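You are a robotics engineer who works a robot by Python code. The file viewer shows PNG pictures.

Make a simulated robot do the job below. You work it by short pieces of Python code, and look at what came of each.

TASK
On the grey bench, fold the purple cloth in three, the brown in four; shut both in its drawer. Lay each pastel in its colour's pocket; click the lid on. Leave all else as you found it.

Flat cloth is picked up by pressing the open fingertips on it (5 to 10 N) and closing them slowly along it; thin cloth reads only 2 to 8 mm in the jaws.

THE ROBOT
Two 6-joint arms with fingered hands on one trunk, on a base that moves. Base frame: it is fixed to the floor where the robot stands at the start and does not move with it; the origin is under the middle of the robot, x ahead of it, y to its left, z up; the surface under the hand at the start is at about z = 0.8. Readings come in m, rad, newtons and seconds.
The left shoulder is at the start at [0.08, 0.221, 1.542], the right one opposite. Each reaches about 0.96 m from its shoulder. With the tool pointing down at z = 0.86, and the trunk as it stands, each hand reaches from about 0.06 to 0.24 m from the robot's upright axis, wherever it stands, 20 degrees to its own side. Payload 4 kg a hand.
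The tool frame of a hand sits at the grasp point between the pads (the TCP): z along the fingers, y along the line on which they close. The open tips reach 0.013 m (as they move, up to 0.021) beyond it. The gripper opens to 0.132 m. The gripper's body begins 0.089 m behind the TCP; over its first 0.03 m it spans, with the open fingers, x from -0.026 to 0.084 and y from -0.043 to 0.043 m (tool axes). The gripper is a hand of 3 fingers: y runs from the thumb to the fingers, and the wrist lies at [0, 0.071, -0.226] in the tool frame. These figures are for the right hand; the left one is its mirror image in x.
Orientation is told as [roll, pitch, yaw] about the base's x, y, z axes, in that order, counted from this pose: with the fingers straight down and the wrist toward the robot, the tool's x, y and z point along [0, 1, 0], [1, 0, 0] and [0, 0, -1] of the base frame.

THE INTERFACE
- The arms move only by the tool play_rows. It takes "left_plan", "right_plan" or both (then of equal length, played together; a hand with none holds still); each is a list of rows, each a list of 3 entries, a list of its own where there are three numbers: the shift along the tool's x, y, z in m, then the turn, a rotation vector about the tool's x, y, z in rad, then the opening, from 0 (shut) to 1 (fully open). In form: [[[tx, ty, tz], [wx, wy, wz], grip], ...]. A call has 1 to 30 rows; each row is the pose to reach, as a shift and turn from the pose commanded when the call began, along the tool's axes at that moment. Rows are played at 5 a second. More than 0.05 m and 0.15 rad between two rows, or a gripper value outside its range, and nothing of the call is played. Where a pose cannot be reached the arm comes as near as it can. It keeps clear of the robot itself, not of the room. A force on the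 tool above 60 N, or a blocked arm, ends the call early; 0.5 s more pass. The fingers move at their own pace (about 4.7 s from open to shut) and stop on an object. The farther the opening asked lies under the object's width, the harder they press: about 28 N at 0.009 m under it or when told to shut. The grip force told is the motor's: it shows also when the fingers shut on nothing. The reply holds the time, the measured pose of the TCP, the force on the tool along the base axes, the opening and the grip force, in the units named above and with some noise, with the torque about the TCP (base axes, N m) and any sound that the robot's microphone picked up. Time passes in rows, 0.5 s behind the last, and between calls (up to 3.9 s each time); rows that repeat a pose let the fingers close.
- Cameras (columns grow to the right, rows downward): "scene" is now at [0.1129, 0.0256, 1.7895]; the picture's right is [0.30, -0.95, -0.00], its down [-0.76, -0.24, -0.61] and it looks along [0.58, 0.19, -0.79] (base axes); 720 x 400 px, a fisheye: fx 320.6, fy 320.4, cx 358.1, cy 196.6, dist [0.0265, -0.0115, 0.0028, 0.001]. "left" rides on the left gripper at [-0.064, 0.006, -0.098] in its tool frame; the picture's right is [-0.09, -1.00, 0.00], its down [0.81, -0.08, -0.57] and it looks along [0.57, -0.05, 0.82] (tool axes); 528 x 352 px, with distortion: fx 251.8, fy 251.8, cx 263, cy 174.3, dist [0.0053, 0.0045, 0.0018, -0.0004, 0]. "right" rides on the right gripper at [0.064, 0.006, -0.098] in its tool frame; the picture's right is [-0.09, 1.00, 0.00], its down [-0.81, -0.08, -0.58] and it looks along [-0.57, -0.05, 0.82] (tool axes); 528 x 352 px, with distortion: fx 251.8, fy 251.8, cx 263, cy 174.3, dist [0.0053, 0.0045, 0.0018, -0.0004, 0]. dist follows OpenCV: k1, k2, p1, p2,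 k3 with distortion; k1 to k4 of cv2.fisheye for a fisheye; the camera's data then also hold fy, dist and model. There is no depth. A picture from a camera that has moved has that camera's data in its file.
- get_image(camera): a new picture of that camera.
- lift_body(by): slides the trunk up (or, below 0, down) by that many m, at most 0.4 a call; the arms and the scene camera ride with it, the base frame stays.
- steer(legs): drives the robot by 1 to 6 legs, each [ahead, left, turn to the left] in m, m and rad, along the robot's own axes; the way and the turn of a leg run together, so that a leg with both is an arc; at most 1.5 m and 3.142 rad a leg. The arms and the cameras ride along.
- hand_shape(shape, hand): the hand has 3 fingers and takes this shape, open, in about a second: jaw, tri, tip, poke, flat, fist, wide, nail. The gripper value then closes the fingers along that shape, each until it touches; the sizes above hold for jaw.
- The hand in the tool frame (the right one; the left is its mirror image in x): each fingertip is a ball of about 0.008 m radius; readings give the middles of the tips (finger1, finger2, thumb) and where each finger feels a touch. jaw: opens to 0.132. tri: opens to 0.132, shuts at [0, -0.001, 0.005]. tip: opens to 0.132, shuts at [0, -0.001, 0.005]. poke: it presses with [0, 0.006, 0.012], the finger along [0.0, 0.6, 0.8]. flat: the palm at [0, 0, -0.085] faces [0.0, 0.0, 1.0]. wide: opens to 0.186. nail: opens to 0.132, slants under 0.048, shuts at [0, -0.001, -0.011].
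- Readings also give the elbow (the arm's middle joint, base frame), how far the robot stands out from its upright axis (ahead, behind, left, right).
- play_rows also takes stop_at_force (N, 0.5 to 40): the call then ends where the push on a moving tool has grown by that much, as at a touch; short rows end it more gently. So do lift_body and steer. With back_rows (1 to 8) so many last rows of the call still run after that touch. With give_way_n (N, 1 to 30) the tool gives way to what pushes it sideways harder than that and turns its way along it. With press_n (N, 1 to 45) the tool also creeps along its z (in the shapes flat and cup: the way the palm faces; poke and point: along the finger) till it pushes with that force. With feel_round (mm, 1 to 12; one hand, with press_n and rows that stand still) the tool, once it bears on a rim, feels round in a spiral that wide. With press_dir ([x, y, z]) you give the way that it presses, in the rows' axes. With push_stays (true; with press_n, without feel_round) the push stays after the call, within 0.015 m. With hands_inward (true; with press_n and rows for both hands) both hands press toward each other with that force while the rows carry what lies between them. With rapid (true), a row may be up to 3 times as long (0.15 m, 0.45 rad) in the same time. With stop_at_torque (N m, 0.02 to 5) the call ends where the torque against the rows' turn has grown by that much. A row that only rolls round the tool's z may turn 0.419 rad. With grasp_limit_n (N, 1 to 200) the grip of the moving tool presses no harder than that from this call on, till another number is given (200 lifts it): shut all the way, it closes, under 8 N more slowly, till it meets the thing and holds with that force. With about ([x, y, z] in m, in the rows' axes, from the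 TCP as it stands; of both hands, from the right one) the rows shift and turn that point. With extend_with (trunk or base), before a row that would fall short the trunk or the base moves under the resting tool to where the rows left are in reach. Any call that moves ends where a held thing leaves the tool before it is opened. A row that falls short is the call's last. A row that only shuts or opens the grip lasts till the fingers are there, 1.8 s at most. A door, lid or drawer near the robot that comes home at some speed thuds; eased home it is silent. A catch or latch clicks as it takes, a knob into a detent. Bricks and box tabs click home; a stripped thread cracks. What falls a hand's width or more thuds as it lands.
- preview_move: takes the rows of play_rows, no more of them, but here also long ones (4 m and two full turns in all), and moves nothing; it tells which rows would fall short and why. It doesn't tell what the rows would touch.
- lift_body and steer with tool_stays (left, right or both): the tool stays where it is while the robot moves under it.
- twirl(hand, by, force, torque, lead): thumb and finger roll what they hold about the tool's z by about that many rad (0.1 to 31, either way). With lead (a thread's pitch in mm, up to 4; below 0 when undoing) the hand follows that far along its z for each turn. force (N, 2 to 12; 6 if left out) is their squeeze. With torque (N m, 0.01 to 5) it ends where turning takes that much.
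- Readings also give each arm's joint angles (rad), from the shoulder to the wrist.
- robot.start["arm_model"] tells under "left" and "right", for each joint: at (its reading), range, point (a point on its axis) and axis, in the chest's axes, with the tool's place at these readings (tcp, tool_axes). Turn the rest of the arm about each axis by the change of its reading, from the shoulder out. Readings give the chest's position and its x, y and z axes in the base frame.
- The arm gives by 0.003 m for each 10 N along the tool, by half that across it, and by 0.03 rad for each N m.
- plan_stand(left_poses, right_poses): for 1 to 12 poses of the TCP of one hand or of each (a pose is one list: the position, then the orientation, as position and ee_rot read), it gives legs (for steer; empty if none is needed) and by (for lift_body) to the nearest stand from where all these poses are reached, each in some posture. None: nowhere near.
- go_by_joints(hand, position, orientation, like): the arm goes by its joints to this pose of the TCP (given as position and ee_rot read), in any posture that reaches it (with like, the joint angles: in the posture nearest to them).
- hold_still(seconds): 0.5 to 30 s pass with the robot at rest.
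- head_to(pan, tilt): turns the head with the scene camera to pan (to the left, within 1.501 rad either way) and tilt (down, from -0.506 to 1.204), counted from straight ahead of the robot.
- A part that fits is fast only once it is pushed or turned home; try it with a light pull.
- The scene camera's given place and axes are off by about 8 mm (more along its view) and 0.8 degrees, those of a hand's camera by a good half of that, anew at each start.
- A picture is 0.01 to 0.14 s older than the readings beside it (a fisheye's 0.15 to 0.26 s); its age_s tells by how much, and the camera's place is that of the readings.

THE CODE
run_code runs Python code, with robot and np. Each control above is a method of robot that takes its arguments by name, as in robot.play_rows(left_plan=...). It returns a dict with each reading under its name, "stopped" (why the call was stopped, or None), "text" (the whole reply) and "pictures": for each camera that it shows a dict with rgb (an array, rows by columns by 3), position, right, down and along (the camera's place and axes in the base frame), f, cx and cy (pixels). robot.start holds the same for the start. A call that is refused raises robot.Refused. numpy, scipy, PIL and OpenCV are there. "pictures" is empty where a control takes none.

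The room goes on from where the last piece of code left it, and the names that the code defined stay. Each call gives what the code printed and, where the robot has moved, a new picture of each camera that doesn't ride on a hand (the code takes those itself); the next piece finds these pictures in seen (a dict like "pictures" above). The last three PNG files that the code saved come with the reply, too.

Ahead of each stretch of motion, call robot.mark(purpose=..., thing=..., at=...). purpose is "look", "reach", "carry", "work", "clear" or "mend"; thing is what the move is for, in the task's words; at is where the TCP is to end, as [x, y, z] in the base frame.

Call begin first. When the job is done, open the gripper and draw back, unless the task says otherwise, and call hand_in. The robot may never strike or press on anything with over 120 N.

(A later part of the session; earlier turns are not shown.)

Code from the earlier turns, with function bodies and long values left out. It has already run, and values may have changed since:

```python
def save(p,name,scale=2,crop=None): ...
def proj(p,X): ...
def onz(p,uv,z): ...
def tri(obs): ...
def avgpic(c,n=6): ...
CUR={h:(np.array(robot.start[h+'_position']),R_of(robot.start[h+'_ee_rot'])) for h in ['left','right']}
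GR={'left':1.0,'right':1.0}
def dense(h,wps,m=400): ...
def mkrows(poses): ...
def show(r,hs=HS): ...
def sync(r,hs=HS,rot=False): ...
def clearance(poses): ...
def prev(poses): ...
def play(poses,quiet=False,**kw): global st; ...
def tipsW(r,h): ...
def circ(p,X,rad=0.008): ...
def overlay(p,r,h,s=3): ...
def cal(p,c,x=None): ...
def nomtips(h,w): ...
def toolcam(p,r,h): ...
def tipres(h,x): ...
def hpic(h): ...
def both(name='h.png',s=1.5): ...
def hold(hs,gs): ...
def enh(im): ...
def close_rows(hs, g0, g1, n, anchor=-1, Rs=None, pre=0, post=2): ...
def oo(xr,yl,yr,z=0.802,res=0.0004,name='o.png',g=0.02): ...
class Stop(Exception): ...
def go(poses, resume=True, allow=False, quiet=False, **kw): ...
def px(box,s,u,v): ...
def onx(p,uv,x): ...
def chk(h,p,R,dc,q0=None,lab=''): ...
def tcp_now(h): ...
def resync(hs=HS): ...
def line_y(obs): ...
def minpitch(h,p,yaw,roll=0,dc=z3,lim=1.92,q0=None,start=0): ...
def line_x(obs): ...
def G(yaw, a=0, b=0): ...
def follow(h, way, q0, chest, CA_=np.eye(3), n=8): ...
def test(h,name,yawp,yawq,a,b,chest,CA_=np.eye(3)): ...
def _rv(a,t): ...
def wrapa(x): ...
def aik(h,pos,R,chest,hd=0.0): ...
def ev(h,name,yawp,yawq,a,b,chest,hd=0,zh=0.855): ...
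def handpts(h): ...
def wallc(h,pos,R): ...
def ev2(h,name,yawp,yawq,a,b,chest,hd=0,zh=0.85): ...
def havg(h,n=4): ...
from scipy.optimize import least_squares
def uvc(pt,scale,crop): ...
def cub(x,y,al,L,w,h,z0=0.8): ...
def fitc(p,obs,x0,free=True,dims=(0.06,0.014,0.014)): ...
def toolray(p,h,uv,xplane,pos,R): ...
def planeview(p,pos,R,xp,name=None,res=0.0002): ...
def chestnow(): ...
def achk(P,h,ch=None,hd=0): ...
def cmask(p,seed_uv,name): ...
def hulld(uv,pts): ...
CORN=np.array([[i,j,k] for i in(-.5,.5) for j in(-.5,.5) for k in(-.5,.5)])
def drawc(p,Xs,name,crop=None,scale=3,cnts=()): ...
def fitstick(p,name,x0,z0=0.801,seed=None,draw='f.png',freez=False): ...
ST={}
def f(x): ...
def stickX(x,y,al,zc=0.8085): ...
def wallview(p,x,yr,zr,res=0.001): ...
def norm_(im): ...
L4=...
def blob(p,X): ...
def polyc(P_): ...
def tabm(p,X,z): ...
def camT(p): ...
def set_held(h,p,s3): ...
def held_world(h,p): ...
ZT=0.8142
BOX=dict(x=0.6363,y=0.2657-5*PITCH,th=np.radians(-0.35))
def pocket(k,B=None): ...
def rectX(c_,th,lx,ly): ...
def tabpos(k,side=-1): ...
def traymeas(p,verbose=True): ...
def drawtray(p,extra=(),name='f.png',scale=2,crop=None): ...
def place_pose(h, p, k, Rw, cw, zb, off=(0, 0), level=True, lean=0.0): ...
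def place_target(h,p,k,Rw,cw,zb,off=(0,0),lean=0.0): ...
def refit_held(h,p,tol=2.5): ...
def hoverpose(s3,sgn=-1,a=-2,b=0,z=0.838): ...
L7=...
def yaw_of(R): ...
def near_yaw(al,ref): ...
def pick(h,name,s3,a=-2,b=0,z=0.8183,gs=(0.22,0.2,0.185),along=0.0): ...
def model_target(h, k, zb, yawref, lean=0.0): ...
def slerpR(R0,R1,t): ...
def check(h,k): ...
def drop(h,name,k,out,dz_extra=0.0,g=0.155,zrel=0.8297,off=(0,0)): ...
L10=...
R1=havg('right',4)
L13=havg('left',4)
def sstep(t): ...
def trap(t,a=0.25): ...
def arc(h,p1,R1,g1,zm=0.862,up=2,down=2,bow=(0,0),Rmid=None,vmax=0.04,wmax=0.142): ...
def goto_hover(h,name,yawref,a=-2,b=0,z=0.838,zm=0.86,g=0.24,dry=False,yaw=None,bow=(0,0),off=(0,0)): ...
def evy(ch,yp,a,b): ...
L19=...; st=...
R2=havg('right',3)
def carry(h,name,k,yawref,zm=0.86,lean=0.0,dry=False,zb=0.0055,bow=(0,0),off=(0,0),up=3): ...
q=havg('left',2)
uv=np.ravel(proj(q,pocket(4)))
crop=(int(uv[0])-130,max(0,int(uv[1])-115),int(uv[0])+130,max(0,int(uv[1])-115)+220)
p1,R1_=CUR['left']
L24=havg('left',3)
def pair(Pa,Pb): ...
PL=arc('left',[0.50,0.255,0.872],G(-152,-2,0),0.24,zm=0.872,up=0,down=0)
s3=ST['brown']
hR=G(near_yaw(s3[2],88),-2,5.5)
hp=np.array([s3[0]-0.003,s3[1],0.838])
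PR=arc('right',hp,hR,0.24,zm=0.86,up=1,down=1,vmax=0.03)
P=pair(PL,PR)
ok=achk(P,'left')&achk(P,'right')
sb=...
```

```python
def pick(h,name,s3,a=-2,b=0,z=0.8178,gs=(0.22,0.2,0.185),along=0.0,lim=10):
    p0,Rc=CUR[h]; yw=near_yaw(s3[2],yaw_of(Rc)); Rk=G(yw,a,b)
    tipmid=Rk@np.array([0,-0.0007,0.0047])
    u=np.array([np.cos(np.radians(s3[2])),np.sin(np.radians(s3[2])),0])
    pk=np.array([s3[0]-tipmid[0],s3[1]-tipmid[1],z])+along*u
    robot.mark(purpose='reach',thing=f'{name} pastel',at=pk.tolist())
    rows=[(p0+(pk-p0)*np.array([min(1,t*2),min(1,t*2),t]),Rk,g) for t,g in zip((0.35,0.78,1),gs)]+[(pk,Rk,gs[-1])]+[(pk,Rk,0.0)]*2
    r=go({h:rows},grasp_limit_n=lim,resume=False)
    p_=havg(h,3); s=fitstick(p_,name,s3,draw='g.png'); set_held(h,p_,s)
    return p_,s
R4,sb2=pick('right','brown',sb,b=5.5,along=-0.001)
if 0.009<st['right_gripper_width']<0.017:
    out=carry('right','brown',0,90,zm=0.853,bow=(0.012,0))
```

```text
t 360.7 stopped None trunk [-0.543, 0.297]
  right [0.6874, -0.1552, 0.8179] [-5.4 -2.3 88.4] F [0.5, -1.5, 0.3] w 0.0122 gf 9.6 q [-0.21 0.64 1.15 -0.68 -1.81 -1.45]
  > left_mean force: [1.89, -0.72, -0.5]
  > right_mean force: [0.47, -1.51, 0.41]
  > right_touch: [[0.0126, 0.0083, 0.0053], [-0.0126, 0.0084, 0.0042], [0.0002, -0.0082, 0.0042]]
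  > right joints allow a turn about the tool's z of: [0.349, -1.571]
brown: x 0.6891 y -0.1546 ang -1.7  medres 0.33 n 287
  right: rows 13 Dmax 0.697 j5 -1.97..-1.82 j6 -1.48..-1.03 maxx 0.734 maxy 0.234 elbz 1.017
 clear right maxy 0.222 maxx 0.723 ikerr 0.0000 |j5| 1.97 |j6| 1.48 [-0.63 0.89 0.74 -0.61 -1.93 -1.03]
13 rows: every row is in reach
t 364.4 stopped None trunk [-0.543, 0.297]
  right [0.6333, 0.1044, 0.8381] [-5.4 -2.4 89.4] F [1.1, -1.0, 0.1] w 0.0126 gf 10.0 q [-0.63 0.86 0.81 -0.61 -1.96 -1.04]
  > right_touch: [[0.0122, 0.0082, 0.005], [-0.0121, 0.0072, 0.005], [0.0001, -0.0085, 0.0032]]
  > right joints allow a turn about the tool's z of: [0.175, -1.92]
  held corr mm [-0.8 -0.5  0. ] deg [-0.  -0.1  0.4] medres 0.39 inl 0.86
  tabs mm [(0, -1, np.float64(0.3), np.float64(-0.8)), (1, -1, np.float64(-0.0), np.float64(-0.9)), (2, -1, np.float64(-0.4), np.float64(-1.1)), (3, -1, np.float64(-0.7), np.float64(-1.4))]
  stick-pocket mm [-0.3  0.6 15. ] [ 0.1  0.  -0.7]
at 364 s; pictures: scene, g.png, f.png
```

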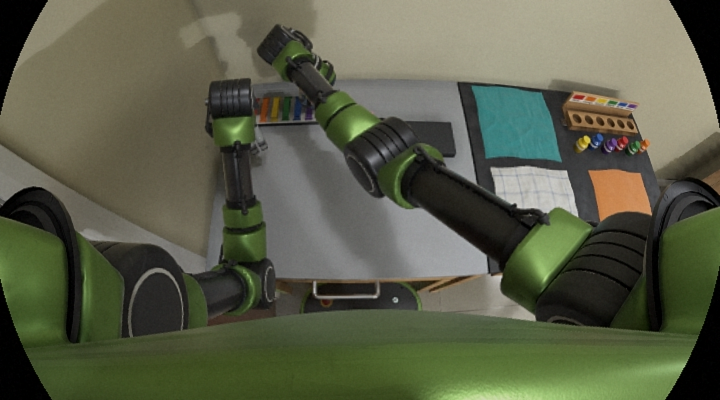

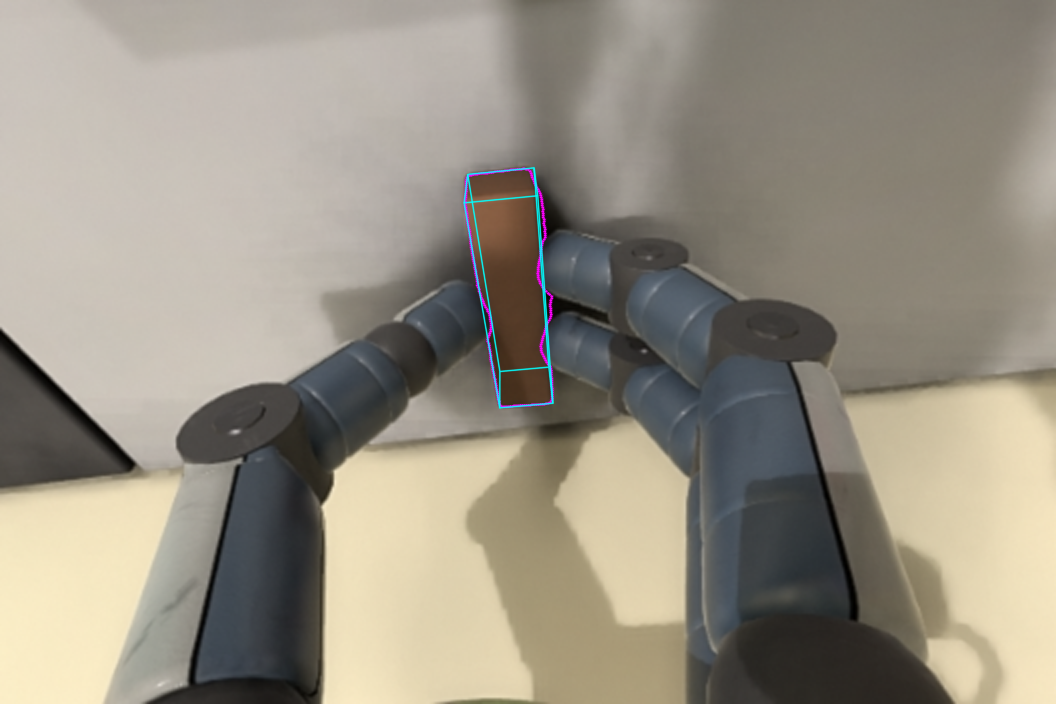

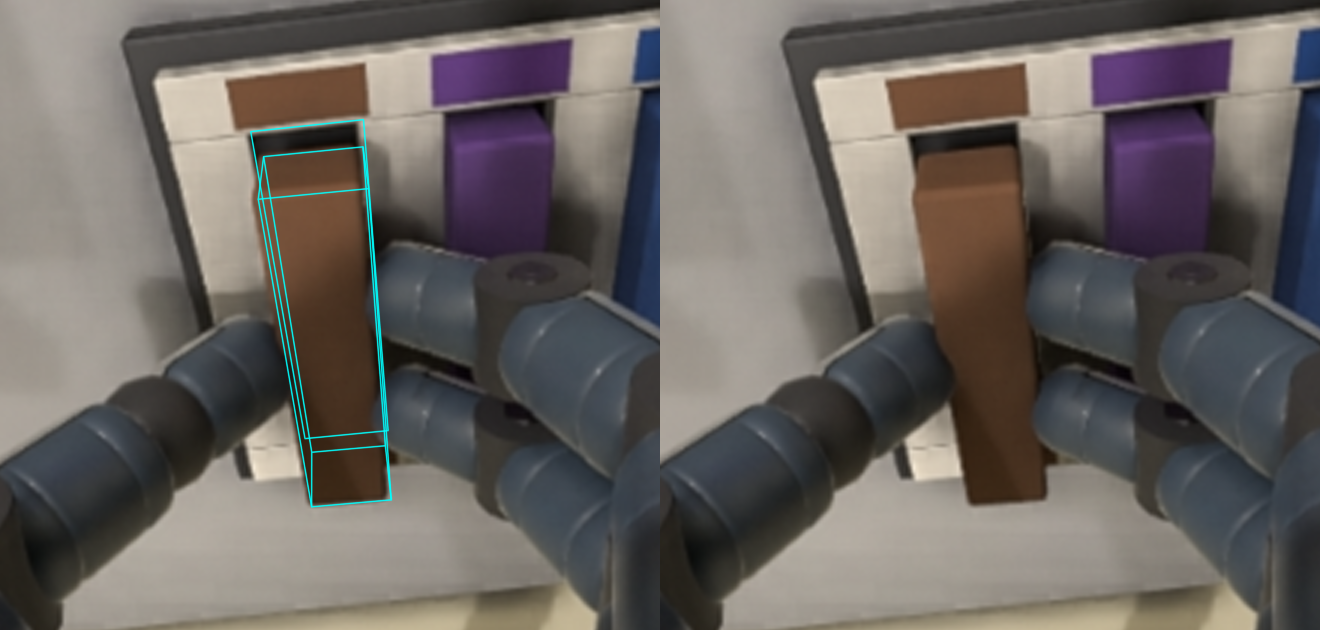

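```python
R5=drop('right','brown',0,out,zrel=0.8312,g=0.142,off=(0,0.0004))
L25=havg('left',3); save(L25,'hl.png',2)
save(R1,'z.png',5,crop=(230,0,528,170))
```

```text
corr mm [ 0.4 -1. ] dz -7.1 dal 0.4
t 365.3 stopped None trunk [-0.543, 0.297]
  right [0.6346, 0.1034, 0.8314] [-5.4 -2.4 89.4] F [0.2, -1.0, 0.4] w 0.0126 gf 10.2 q [-0.63 0.86 0.78 -0.61 -1.94 -1.03]
  > right_touch: [[0.0115, 0.0075, 0.0053], [-0.0122, 0.0088, 0.0056], [0.0006, -0.0082, 0.0035]]
  > right joints allow a turn about the tool's z of: [4.014, -1.92]
t 366.3 stopped None trunk [-0.543, 0.297]
  right [0.6336, 0.1032, 0.8306] [-5.4 -2.4 89.4] F [0.1, -1.4, 0.6] w 0.0173 gf 0.1 q [-0.63 0.86 0.78 -0.61 -1.94 -1.03]
  > left_mean force: [1.85, -0.73, -0.48]
  > right_mean force: [0.45, -1.02, 0.94]
  > right_touch: [[0.0115, 0.0238, 0.0069], -, -]
  > right joints allow a turn about the tool's z of: [4.014, -1.92]
at 367 s; pictures: scene, d.png, hl.png, z.png
```

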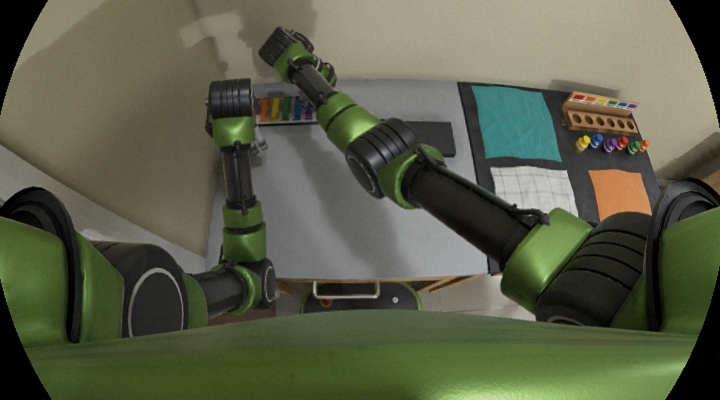

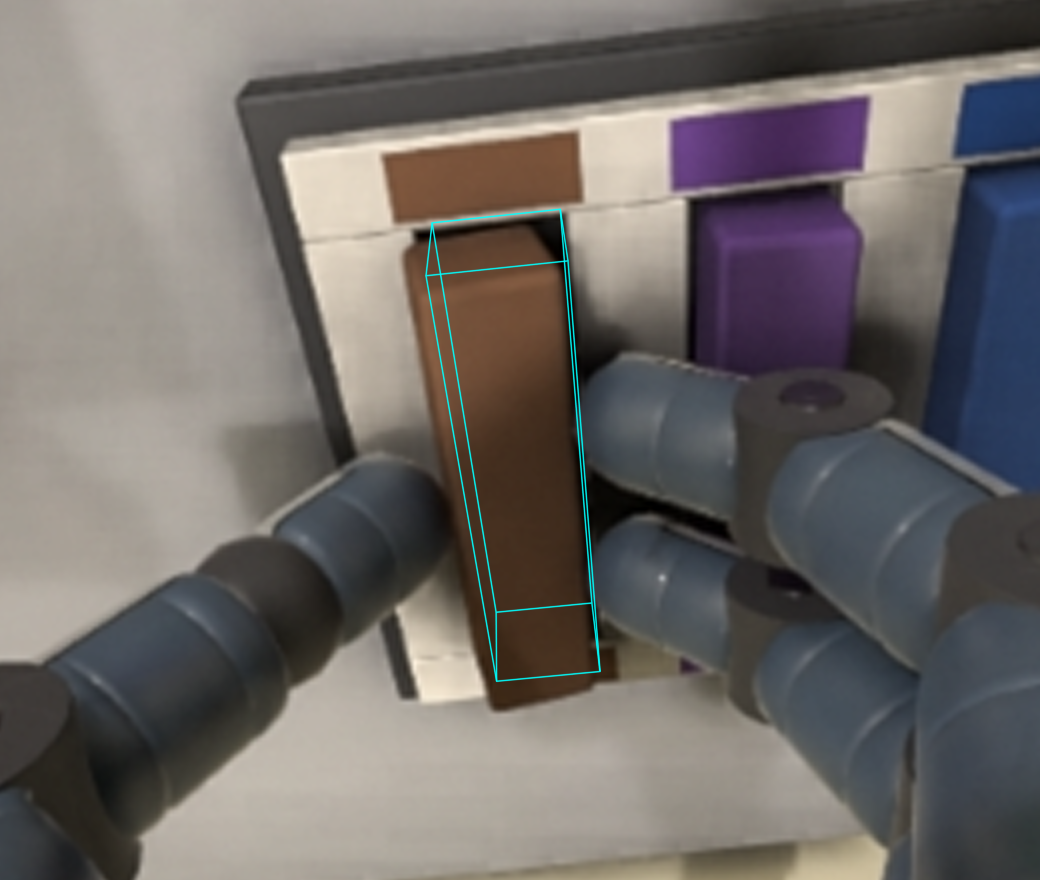

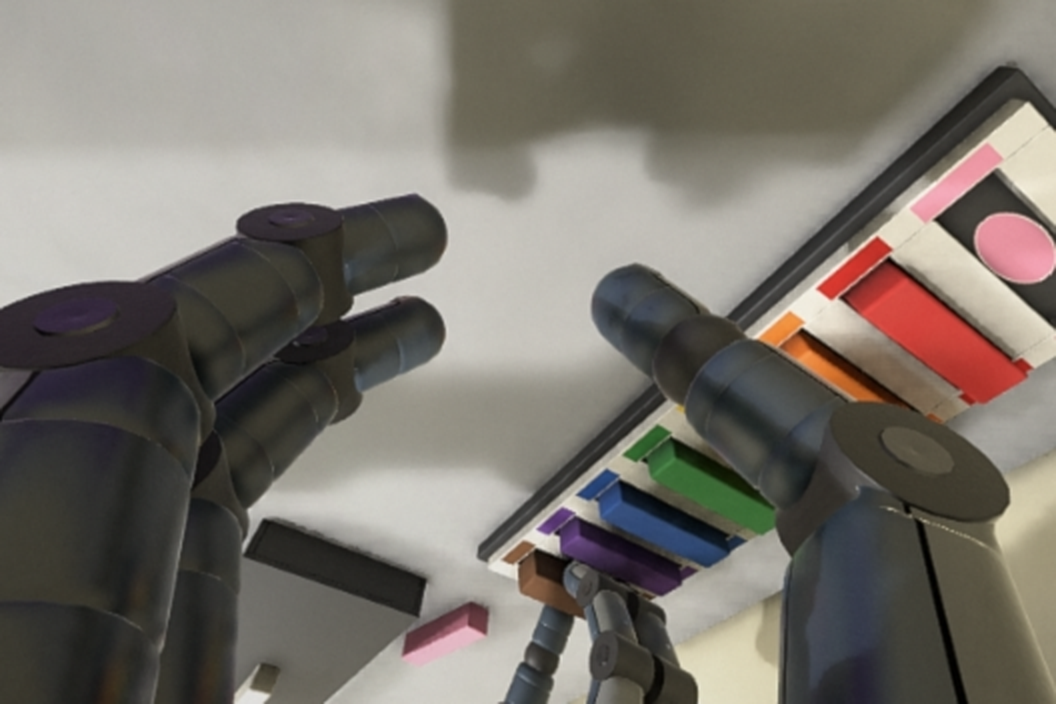

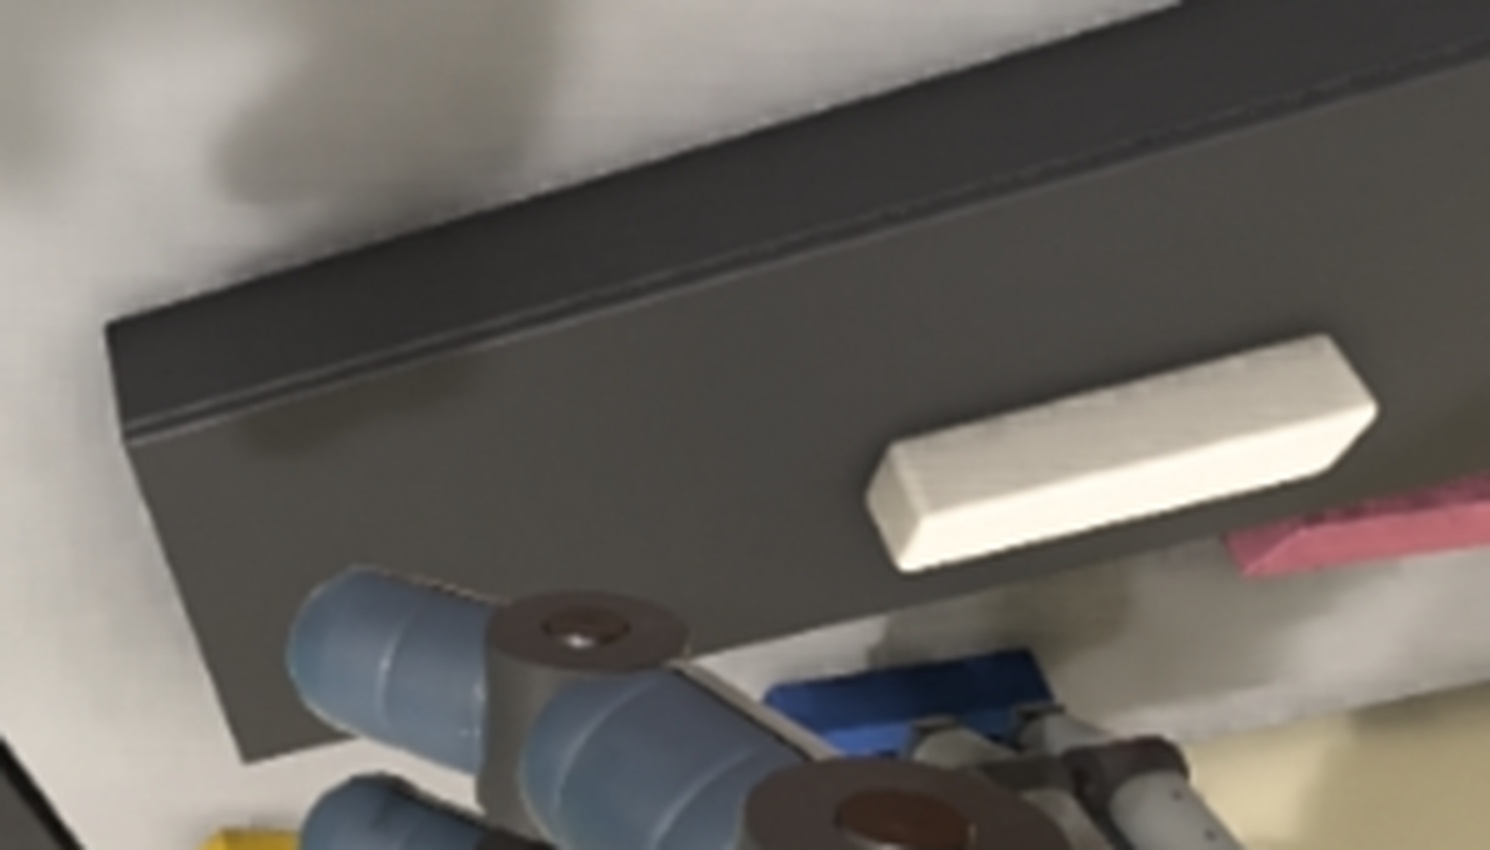

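```python
p1,R1_=CUR['right']
Rn=_rv([1,0,0],np.radians(5))@R1_
print(np.round(Rn[:,2],3),np.round(R1_[:,2],3), 'finger z change',((Rn-R1_)@np.array([0,0.017,0.005])).round(4),'thumb',((Rn-R1_)@np.array([0,-0.018,0.004])).round(4))
robot.mark(purpose='mend',thing='brown pastel',at=(p1+[0,0.004,0.0015]).tolist())
r=go({'right':[(p1+[0,0.0005,0.0015],slerpR(R1_,Rn,0.7),0.142),(p1+[0,0.0022,0.0015],Rn,0.142),(p1+[0,0.0038,0.0015],Rn,0.142)]},resume=False,allow=True)
q=havg('right',2); uv=np.ravel(proj(q,pocket(0))); crop=(int(uv[0])-130,max(0,int(uv[1])-115),int(uv[0])+130,max(0,int(uv[1])-115)+220)
drawc(q,[],'d.png',crop=crop,scale=4); save(havg('left',3),'hl.png',6,crop=(220,230,380,330))
```

```text
[ 0.096  0.121 -0.988] [ 0.096  0.034 -0.995] finger z change [0.    0.    0.002] thumb [ 0.     0.001 -0.002]
t 367.7 stopped None trunk [-0.543, 0.297]
  right [0.6338, 0.1069, 0.8322] [-5.2 -7.  89.5] F [0.6, -1.9, 0.1] w 0.0169 gf 0.1 q [-0.61 0.82 0.87 -0.55 -1.93 -1.05]
  > right_touch: [[0.0134, 0.0209, 0.0097], -, -]
  > right joints allow a turn about the tool's z of: [0.175, -1.92]
at 368 s; pictures: scene, d.png, hl.png
```

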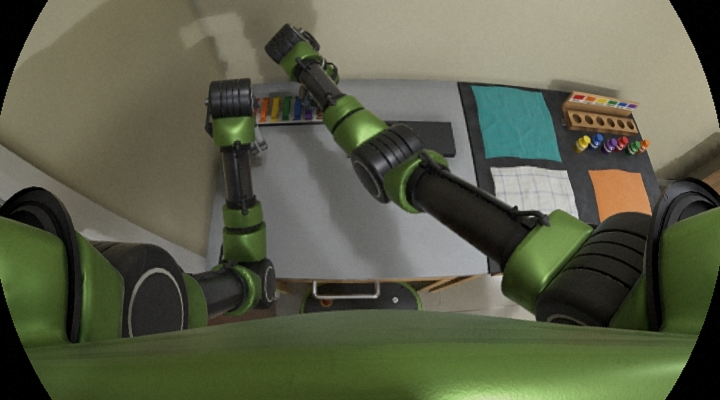

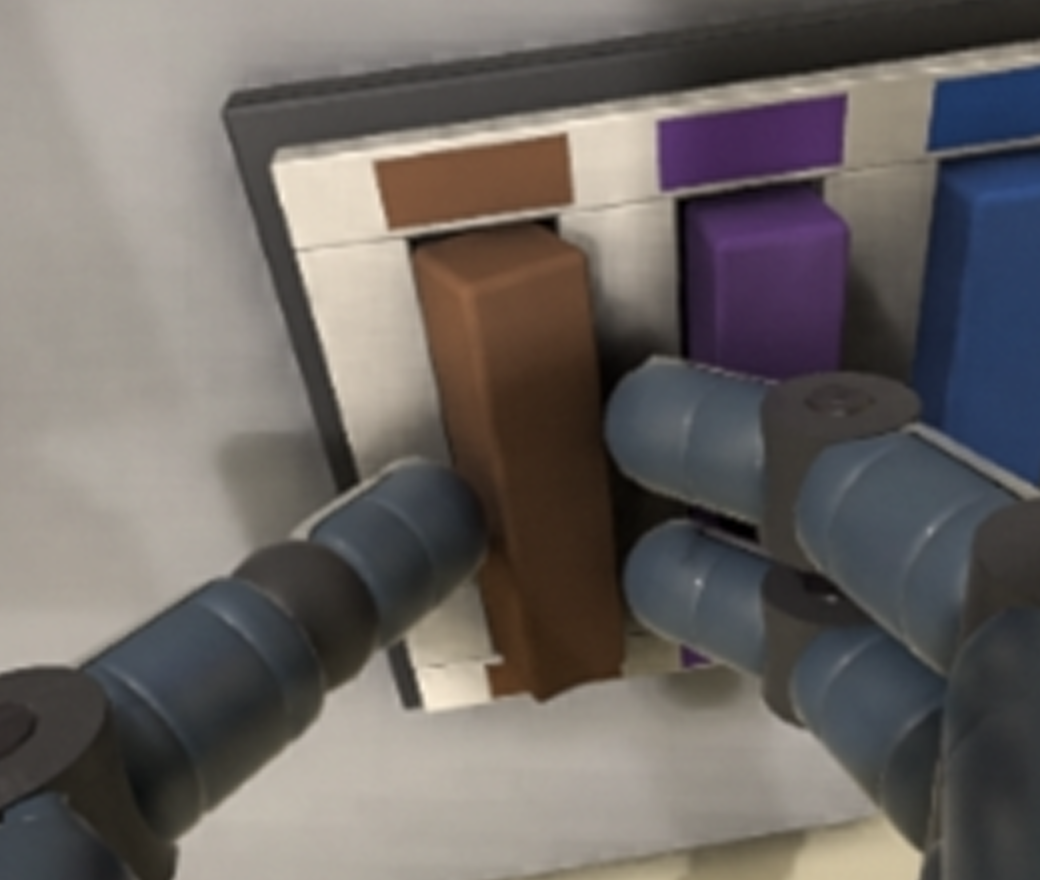

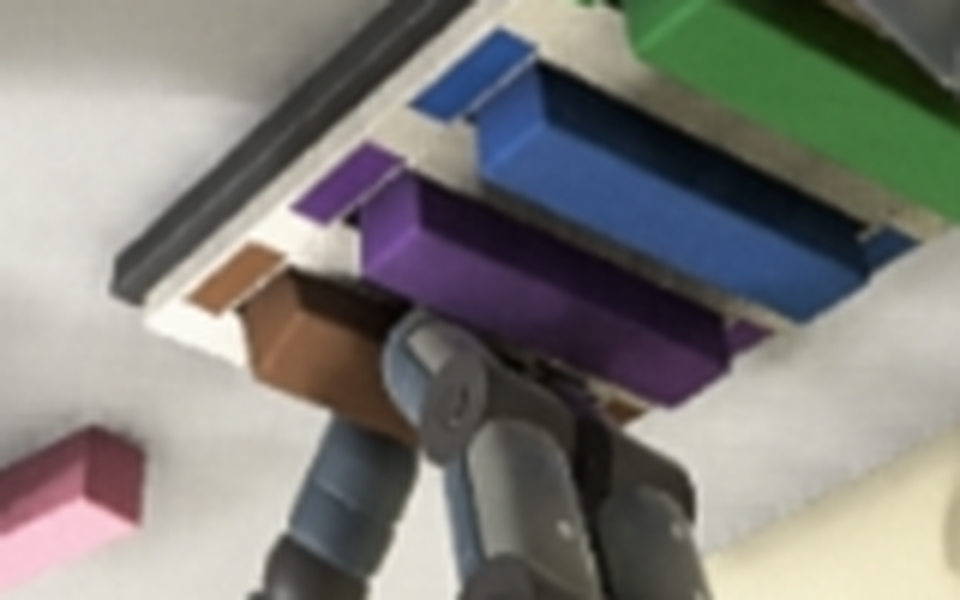

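```python
qL=havg('left',2)
cr=crop[:2]
for nm,a_,b_ in [('top -y near',(465,292),(250,372)),('top +y near',(587,255),(307,330)),('bot -y near',(416,252),(238,308))]:
    print(nm,tri([(q,uvc(a_,4,cr)),(qL,uvc(b_,6,(220,230)))]))
for nm,a_,zs in [('top -y near',(465,292),(0.826,0.828)),('top -y far',(540,702),(0.826,0.828)),('top+y near',(587,255),(0.820,0.822)),('bot -y near',(416,252),(0.813,0.8145)),('wall near',(410,241),(0.8145,)),('wall far',(499,660),(0.8145,)),('wall +y near',(556,217),(0.8145,))]:
    print(nm,[np.round(onz(q,uvc(a_,4,cr),z)[0],4).tolist() for z in zs])
print(st['right_fingertips'],tipsW(st,'right'))
```

```text
top -y near (array([0.604, 0.101, 0.826]), [array([-0.2, -0.5]), array([0.2, 0.1])])
top +y near (array([0.604, 0.115, 0.825]), [array([1.3, 2.7]), array([-1.2, -0.7])])
bot -y near (array([0.605, 0.095, 0.812]), [array([-0.1, -0.3]), array([0.1, 0.1])])
top -y near [[0.6046, 0.101, 0.826], [0.6037, 0.101, 0.828]]
top -y far [[0.6706, 0.1012, 0.826], [0.6686, 0.1013, 0.828]]
top+y near [[0.6048, 0.1154, 0.82], [0.604, 0.1152, 0.822]]
bot -y near [[0.6043, 0.0955, 0.813], [0.6037, 0.0957, 0.8145]]
wall near [[0.6024, 0.0952, 0.8145]]
wall far [[0.6715, 0.0955, 0.8145]]
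wall +y near [[0.602, 0.1126, 0.8145]]
[[0.0117, 0.0146, 0.0055], [-0.011, 0.0162, 0.0049], [-0.0006, -0.0175, 0.0036]] [[0.623 0.122 0.827]
 [0.645 0.123 0.83 ]
 [0.635 0.09  0.827]]
at 368 s; pictures: none, as the robot has not moved
```

```python
p1,R1_=CUR['right']
r=go({'right':[(p1+[0,-0.001,0.006],R1_,0.142),(p1+[0.001,0.004,0.0115],R1_,0.142),(p1+[0.001,0.0115,0.011],R1_,0.142),(p1+[0.001,0.0118,0.008],R1_,0.142)]},resume=False,allow=True)
p2=CUR['right'][0]
r=go({'right':[(p2+d,R1_,0.142) for d in np.array([[0,0,0],[0,-0.0005,0],[0.001,-0.001,0],[0.002,-0.002,0],[0,-0.003,0],[-0.0015,-0.0035,0]])]},resume=False,allow=True,press_n=3)
print(r['text'][:0], tipsW(st,'right'))
q=havg('right',2); uv=np.ravel(proj(q,pocket(0))); crop=(int(uv[0])-130,max(0,int(uv[1])-115),int(uv[0])+130,max(0,int(uv[1])-115)+220)
drawc(q,[],'d.png',crop=crop,scale=4); save(havg('left',3),'hl.png',6,crop=(220,230,380,330))
```

```text
t 368.8 stopped None trunk [-0.543, 0.297]
  right [0.6353, 0.1185, 0.841] [-5.2 -7.  89.4] F [0.8, -1.9, 1.6] w 0.0191 gf 0.1 q [-0.62 0.85 0.83 -0.54 -1.94 -1.03]
  > right_touch: [-, -, [0.0055, -0.0194, 0.0145]]
  > right joints allow a turn about the tool's z of: [0.349, -1.92]
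t 370.6 stopped None trunk [-0.543, 0.297]
  right [0.6337, 0.1157, 0.8408] [-5.2 -7.  89.5] F [0.8, -1.1, 2.6] w 0.0191 gf 0.1 q [-0.62 0.84 0.85 -0.55 -1.94 -1.04]
  > right_touch: [-, -, [0.0047, -0.0203, 0.0137]]
  > right joints allow a turn about the tool's z of: [0.175, -1.92]
 [[0.622 0.133 0.837]
 [0.646 0.133 0.839]
 [0.634 0.099 0.835]]
at 371 s; pictures: scene, d.png, hl.png
```

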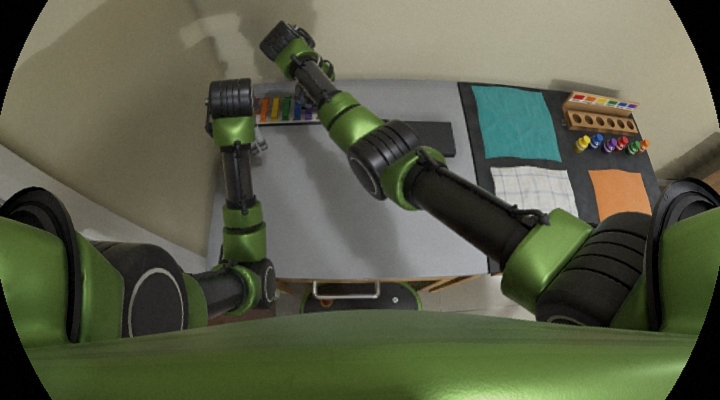

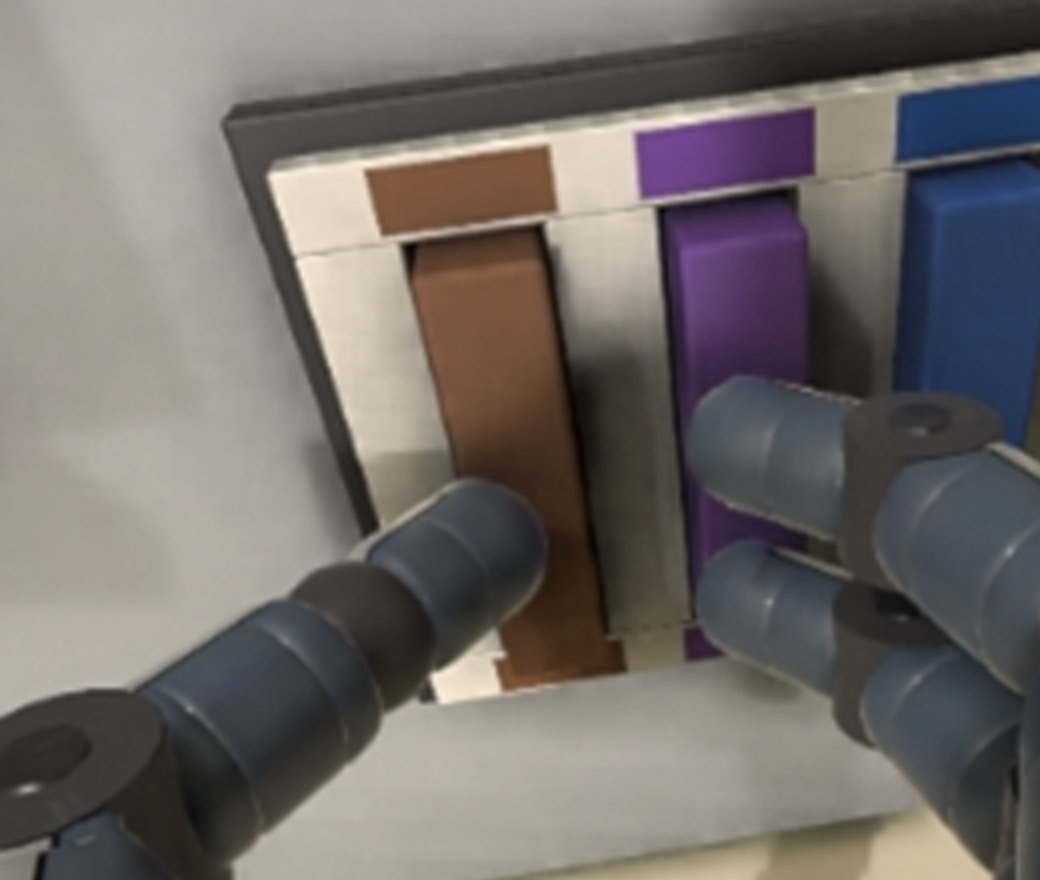

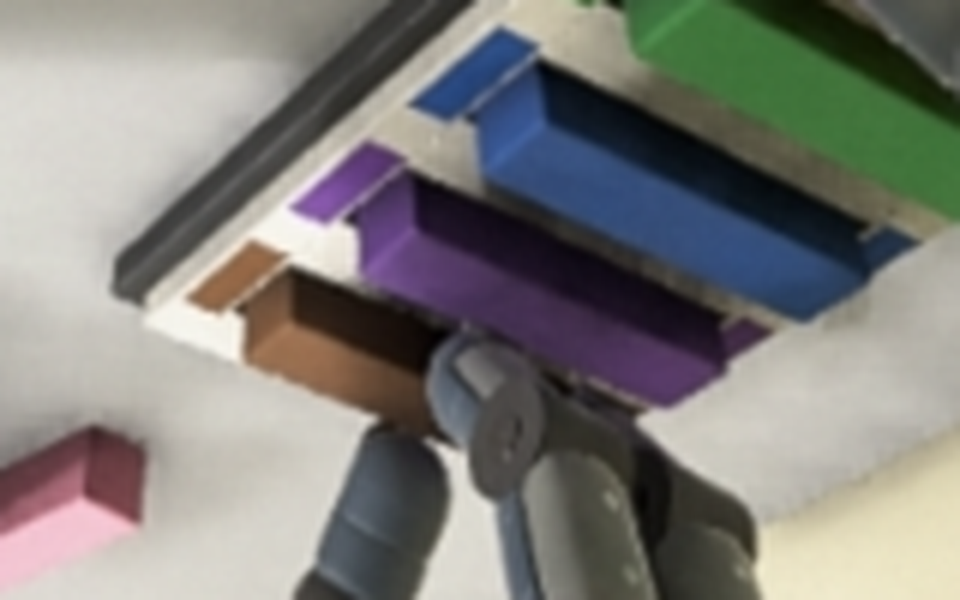

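```python
z5=lambda pt: uvc(pt,5,(230,0)); h2=lambda pt: uvc(pt,2,(0,0))
obs=[(R1,'L',(-1,-1,0),z5((107,325))),(R1,'L',(-1,-1,1),z5((125,440))),(R1,'L',(1,-1,1),z5((246,764))),
(R1,'K',(-1,-1,0),z5((891,440))),(R1,'K',(-1,1,0),z5((1328,331))),(R1,'K',(-1,-1,1),z5((920,516))),(R1,'K',(-1,1,1),z5((1381,408))),(R1,'K',(1,-1,1),z5((902,575))),(R1,'K',(1,1,1),z5((1330,471))),(R1,'K',(1,-1,0),z5((864,495))),
(L7,'L',(-1,1,0),h2((212,188))),(L7,'L',(1,1,0),h2((395,440))),(L7,'L',(-1,1,1),h2((160,220))),(L7,'L',(1,1,1),h2((378,490))),
(L25,'L',(-1,1,0),h2((264,518))),(L25,'L',(1,1,0),h2((427,579))),(L25,'L',(1,1,1),h2((419,617))),(L25,'L',(-1,1,1),h2((245,555))),
(L13,'L',(1,-1,0),h2((384,567))),(L13,'L',(1,-1,1),h2((366,616))),(R2,'L',(-1,-1,0),h2((514,220))),(R2,'L',(-1,-1,1),h2((526,278))),(R2,'L',(1,-1,1),h2((568,378))),(L19,'L',(1,-1,0),h2((332,371))),(L19,'L',(1,-1,1),h2((308,426)))]
def lidpt(x,kind,c_):
    x0,y0,th,Wd,Ln,H_,kw,kl,kh=x
    v=np.array([c_[0]*Wd/2,c_[1]*Ln/2,c_[2]*H_]) if kind=='L' else np.array([c_[0]*kw/2,c_[1]*kl/2,H_+c_[2]*kh])
    return _rv([0,0,1],th)@v+[x0,y0,0.801]
f=lambda x: np.concatenate([np.ravel(proj(p_,lidpt(x,k,c_)))-uv for p_,k,c_,uv in obs])
s=least_squares(f,[0.532,-0.107,0,0.1,0.28,0.022,0.015,0.06,0.015],x_scale=0.001,loss='soft_l1'); LID=s.x; print(np.round(LID,4).tolist(),np.degrees(LID[2])); print(np.round(s.fun.reshape(-1,2),1).tolist())
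# box outline
d4=lambda pt: uvc(pt,4,crop[:2])
print('tray near right',onz(q,d4((268,172)),ZT),'far right',onz(q,d4((438,704)),ZT),'base near right top',[onz(q,d4((223,122)),z) for z in (0.806,0.808)],'bottom',onz(q,d4((234,104)),0.801))
print('tray near left',onz(L4,h2((887,138)),ZT),'base',[onz(L4,h2((903,116)),z) for z in (0.806,0.808)])
print('L25 tray near left',onz(L25,h2((1027,101)),ZT),'base top',onz(L25,h2((1016,68)),0.807),'bottom',onz(L25,h2((1001,66)),0.801))
print('L10 tray far right',onz(L10,h2((741,194)),ZT),'base',onz(L10,h2((714,208)),0.807))
print(pocket(3.5))
```

```text
[0.5321, -0.1066, 0.002, 0.0974, 0.2793, 0.0213, 0.0129, 0.0598, 0.0153] 0.11421010078984285
[[0.3, 0.7], [0.5, 0.9], [-0.1, -1.2], [-0.6, -0.1], [0.1, -0.4], [1.0, 0.7], [0.4, 0.4], [-0.8, -1.0], [-1.0, -0.2], [-0.0, -0.5], [-0.2, 0.2], [0.9, 1.2], [-0.2, -0.9], [1.5, -0.1], [-0.6, 1.2], [0.4, 0.9], [0.6, 0.4], [-1.2, 1.3], [-1.5, 2.5], [0.5, 1.9], [0.8, 1.2], [-0.8, 0.2], [0.9, -1.4], [-0.9, 4.5], [-0.4, -0.2]]
tray near right [[0.592 0.082 0.814]] far right [[0.681 0.082 0.814]] base near right top [array([[0.588, 0.077, 0.806]]), array([[0.587, 0.077, 0.808]])] bottom [[0.587 0.077 0.801]]
tray near left [[0.592 0.352 0.814]] base [array([[0.588, 0.358, 0.806]]), array([[0.588, 0.357, 0.808]])]
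L25 tray near left [[0.595 0.351 0.814]] base top [[0.591 0.356 0.807]] bottom [[0.591 0.357 0.801]]
L10 tray far right [[0.681 0.084 0.814]] base [[0.686 0.079 0.807]]
[0.636 0.217 0.814]
at 371 s; pictures: none, as the robot has not moved
```

```python
hp=np.array([LID[0]+0.0005,LID[1],0.858]); hR=G(180+np.degrees(LID[2]),-2,0)
P=arc('right',hp,hR,0.25,zm=0.868,up=1,down=1)
if achk(P,'right') and prev(P):
    robot.mark(purpose='reach',thing='lid of the pastel box',at=[hp[0],hp[1],0.836])
    r=go(P,resume=False); R6=havg('right',3); L26=havg('left',3)
    def lidX(x,kind): return np.array([lidpt(x,kind,(int(2*c_[0]),int(2*c_[1]),int(c_[2]+0.5))) for c_ in CORN])
    drawc(R6,[lidX(LID,'L'),lidX(LID,'K')],'f.png',scale=2); save(L26,'hl.png',6,crop=(220,200,400,330))
```

```text
right: rows 16 Dmax 0.683 j5 -1.98..-1.52 j6 -2.91..-1.06 maxx 0.678 maxy 0.224 elbz 0.927
 clear right maxy 0.213 maxx 0.667 ikerr 0.0000 |j5| 1.99 |j6| 2.91 [-0.28 0.16 2.00 -0.17 -1.52 -2.91]
16 rows: every row is in reach
t 375.1 stopped None trunk [-0.543, 0.297]
  right [0.5325, -0.1068, 0.856] [   0.   -2. -180.] F [0.4, -0.9, 0.5] w 0.0313 gf 0.0 q [-0.29 0.15 2.00 -0.18 -1.52 -2.90]
  > right joints allow a turn about the tool's z of: [1.222, 0.0]
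at 375 s; pictures: scene, f.png, hl.png
```

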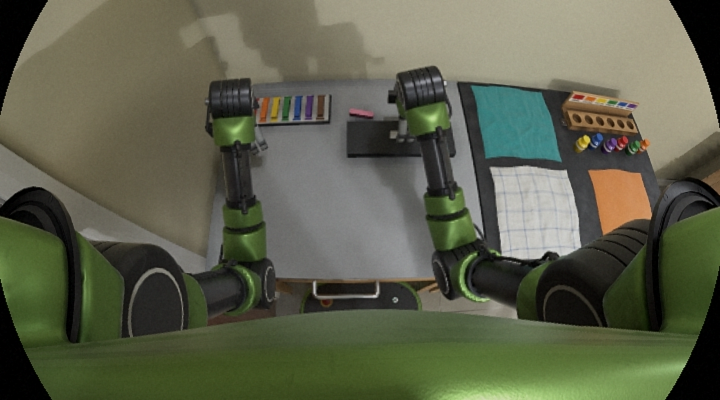

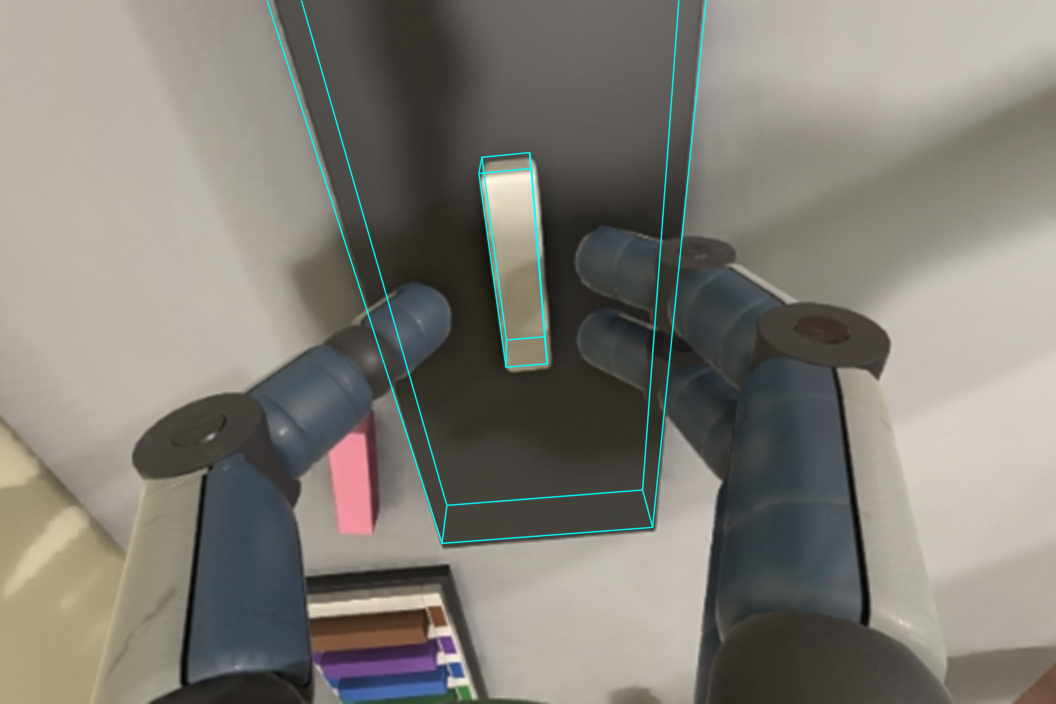

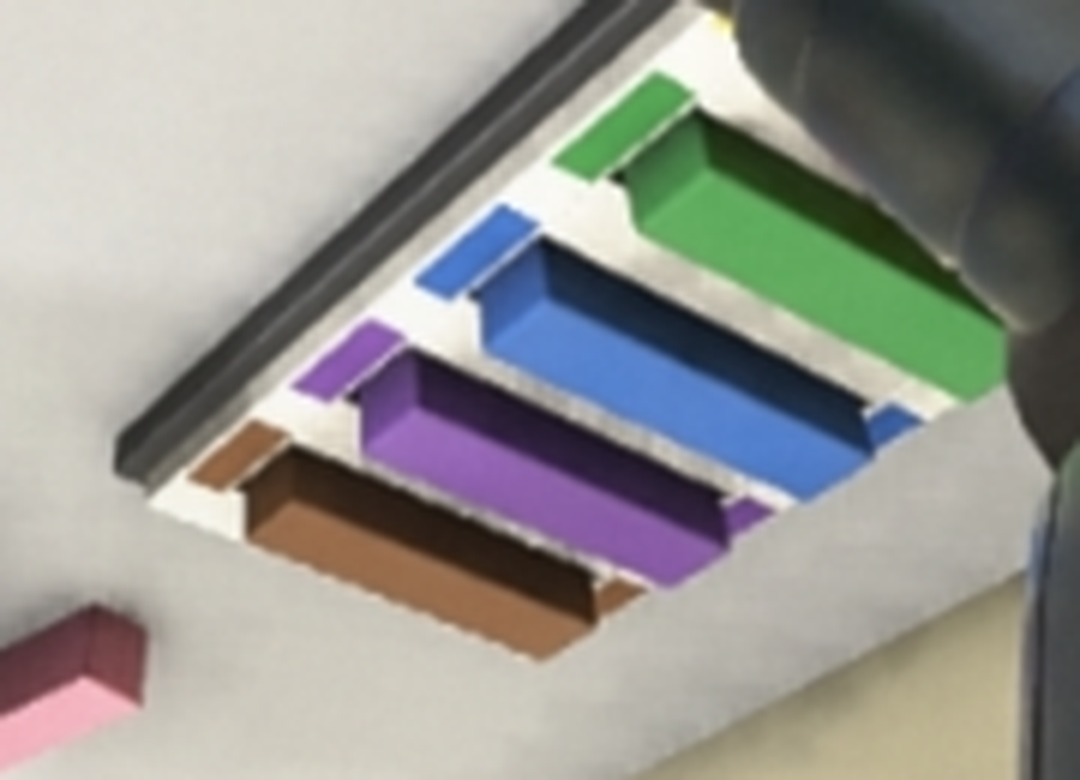

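```python
pk=np.array([LID[0]-0.0012,LID[1]+0.0008,0.837]); p0,Rk=CUR['right']
rows=[(p0+(pk-p0)*np.array([min(1,t*2),min(1,t*2),t]),Rk,g) for t,g in zip((0.35,0.78,1),(0.23,0.2,0.185))]+[(pk,Rk,0.185)]+[(pk,Rk,0.0)]*3
r=go({'right':rows},grasp_limit_n=16,resume=False)
print(r['right_fingertips'])
R7=havg('right',4); L27=havg('left',4); S4=avgpic('scene',4)
drawc(R7,[lidX(LID,'L'),lidX(LID,'K')],'f.png',scale=2)
```

```text
t 378.0 stopped None trunk [-0.543, 0.297]
  right [0.5311, -0.1056, 0.8367] [  0.   -1.8 180. ] F [0.4, -0.6, 4.1] w 0.0119 gf 16.2 q [-0.29 0.13 1.98 -0.18 -1.46 -2.89]
  > left_mean force: [1.77, -0.65, -0.44]
  > right_mean force: [1.55, -0.81, 5.23]
  > right_touch: [[0.0117, 0.0101, 0.0036], [-0.0122, 0.0102, 0.0059], [0.0002, -0.0061, 0.0049]]
  > right joints allow a turn about the tool's z of: [1.222, 0.0]
[[0.0119, 0.0155, 0.0051], [-0.0116, 0.0146, 0.0058], [-0.0004, -0.011, 0.003]]
at 378 s; pictures: scene, f.png
```

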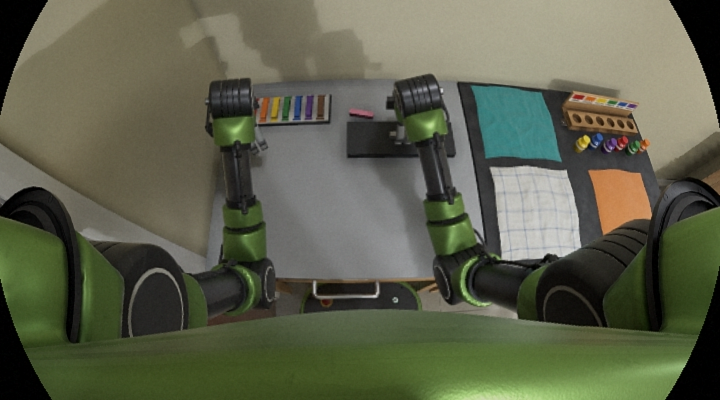

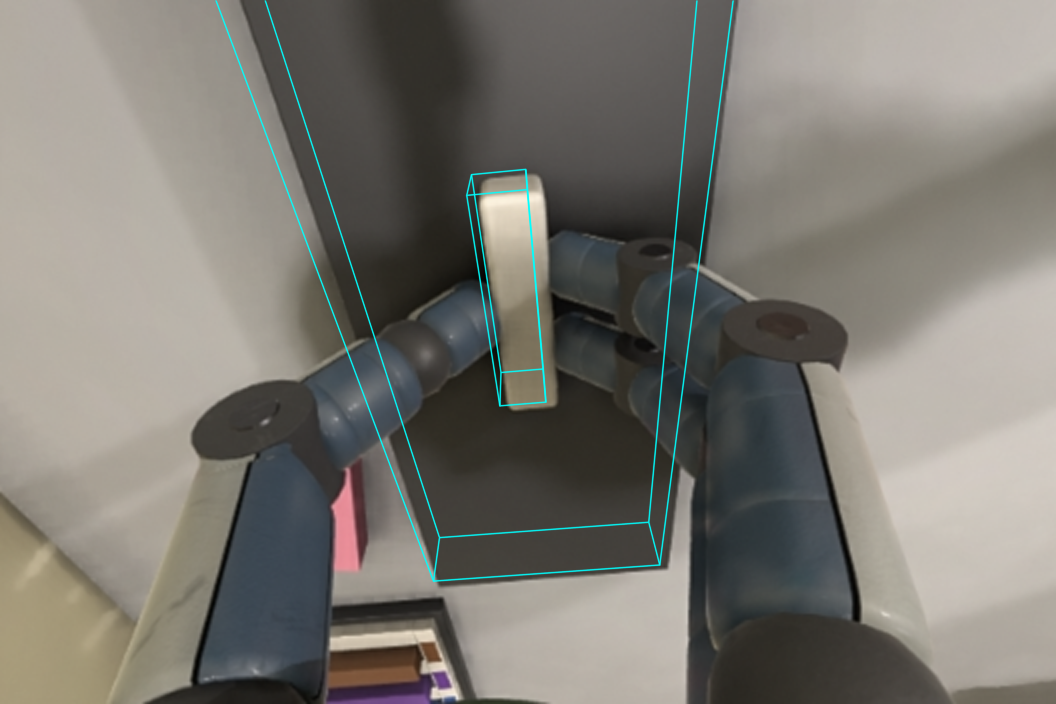

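```python
PR=arc('right',[0.47,-0.16,0.875],G(171,-2,0),0.0,zm=0.875,up=3,down=0,vmax=0.022)
s3=ST['pink']; hR=G(near_yaw(s3[2],-192),-2,0); hp=np.array([s3[0],s3[1],0.838])
PL=arc('left',hp,hR,0.24,zm=0.872,up=0,down=1,vmax=0.032)
PL={'left':[(*CUR['left'],GR['left'])]*1+PL['left']}
print(len(PR['right']),len(PL['left']))
P=pair(PL,PR)
ok=achk(P,'left')&achk(P,'right')
if ok and prev(P):
    robot.mark(purpose='reach',thing='pink pastel',at=[hp[0],hp[1],0.818])
    r=go(P,resume=False); L28=havg('left',3); sp=fitstick(L28,'pink',s3); R8=havg('right',4); save(R8,'hr.png',2)
```

```text
7 13
  left: rows 13 Dmax 0.564 j5 -1.62..-1.33 j6 -2.94..-2.76 maxx 0.671 maxy 0.332 elbz 0.921
  right: rows 13 Dmax 0.459 j5 -1.62..-1.49 j6 -2.91..-2.86 maxx 0.587 maxy -0.040 elbz 0.917
 clear left maxy 0.335 maxx 0.645 ikerr 0.0000 |j5| 1.62 |j6| 2.94 [-0.43 0.42 1.56 -0.14 -1.33 -2.94]
 clear right maxy -0.051 maxx 0.549 ikerr 0.0000 |j5| 1.62 |j6| 2.91 [-0.21 0.03 2.23 -0.22 -1.62 -2.86]
13 rows: every row is in reach
t 381.1 stopped None trunk [-0.543, 0.297]
  left [0.6123, -0.006, 0.8381] [ -0.2  -2.4 168. ] F [0.5, -0.9, 0.3] w 0.0302 gf 0.0 q [-0.43 0.42 1.57 -0.14 -1.35 -2.94]
  right [0.4723, -0.1589, 0.8728] [ -0.2  -2.2 171.5] F [0.3, -0.3, -1.2] w 0.0115 gf 16.1 q [-0.21 0.01 2.24 -0.22 -1.62 -2.86]
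  > right_touch: [[0.0121, 0.0087, 0.0037], [-0.011, 0.0086, 0.0055], [-0.0002, -0.0048, 0.0038]]
  > left joints allow a turn about the tool's z of: [0.0, -1.571]
  > right joints allow a turn about the tool's z of: [0.873, -0.175]
pink: x 0.6154 y -0.0057 ang 77.4  medres 0.38 n 320
at 381 s; pictures: scene, f.png, hr.png
```

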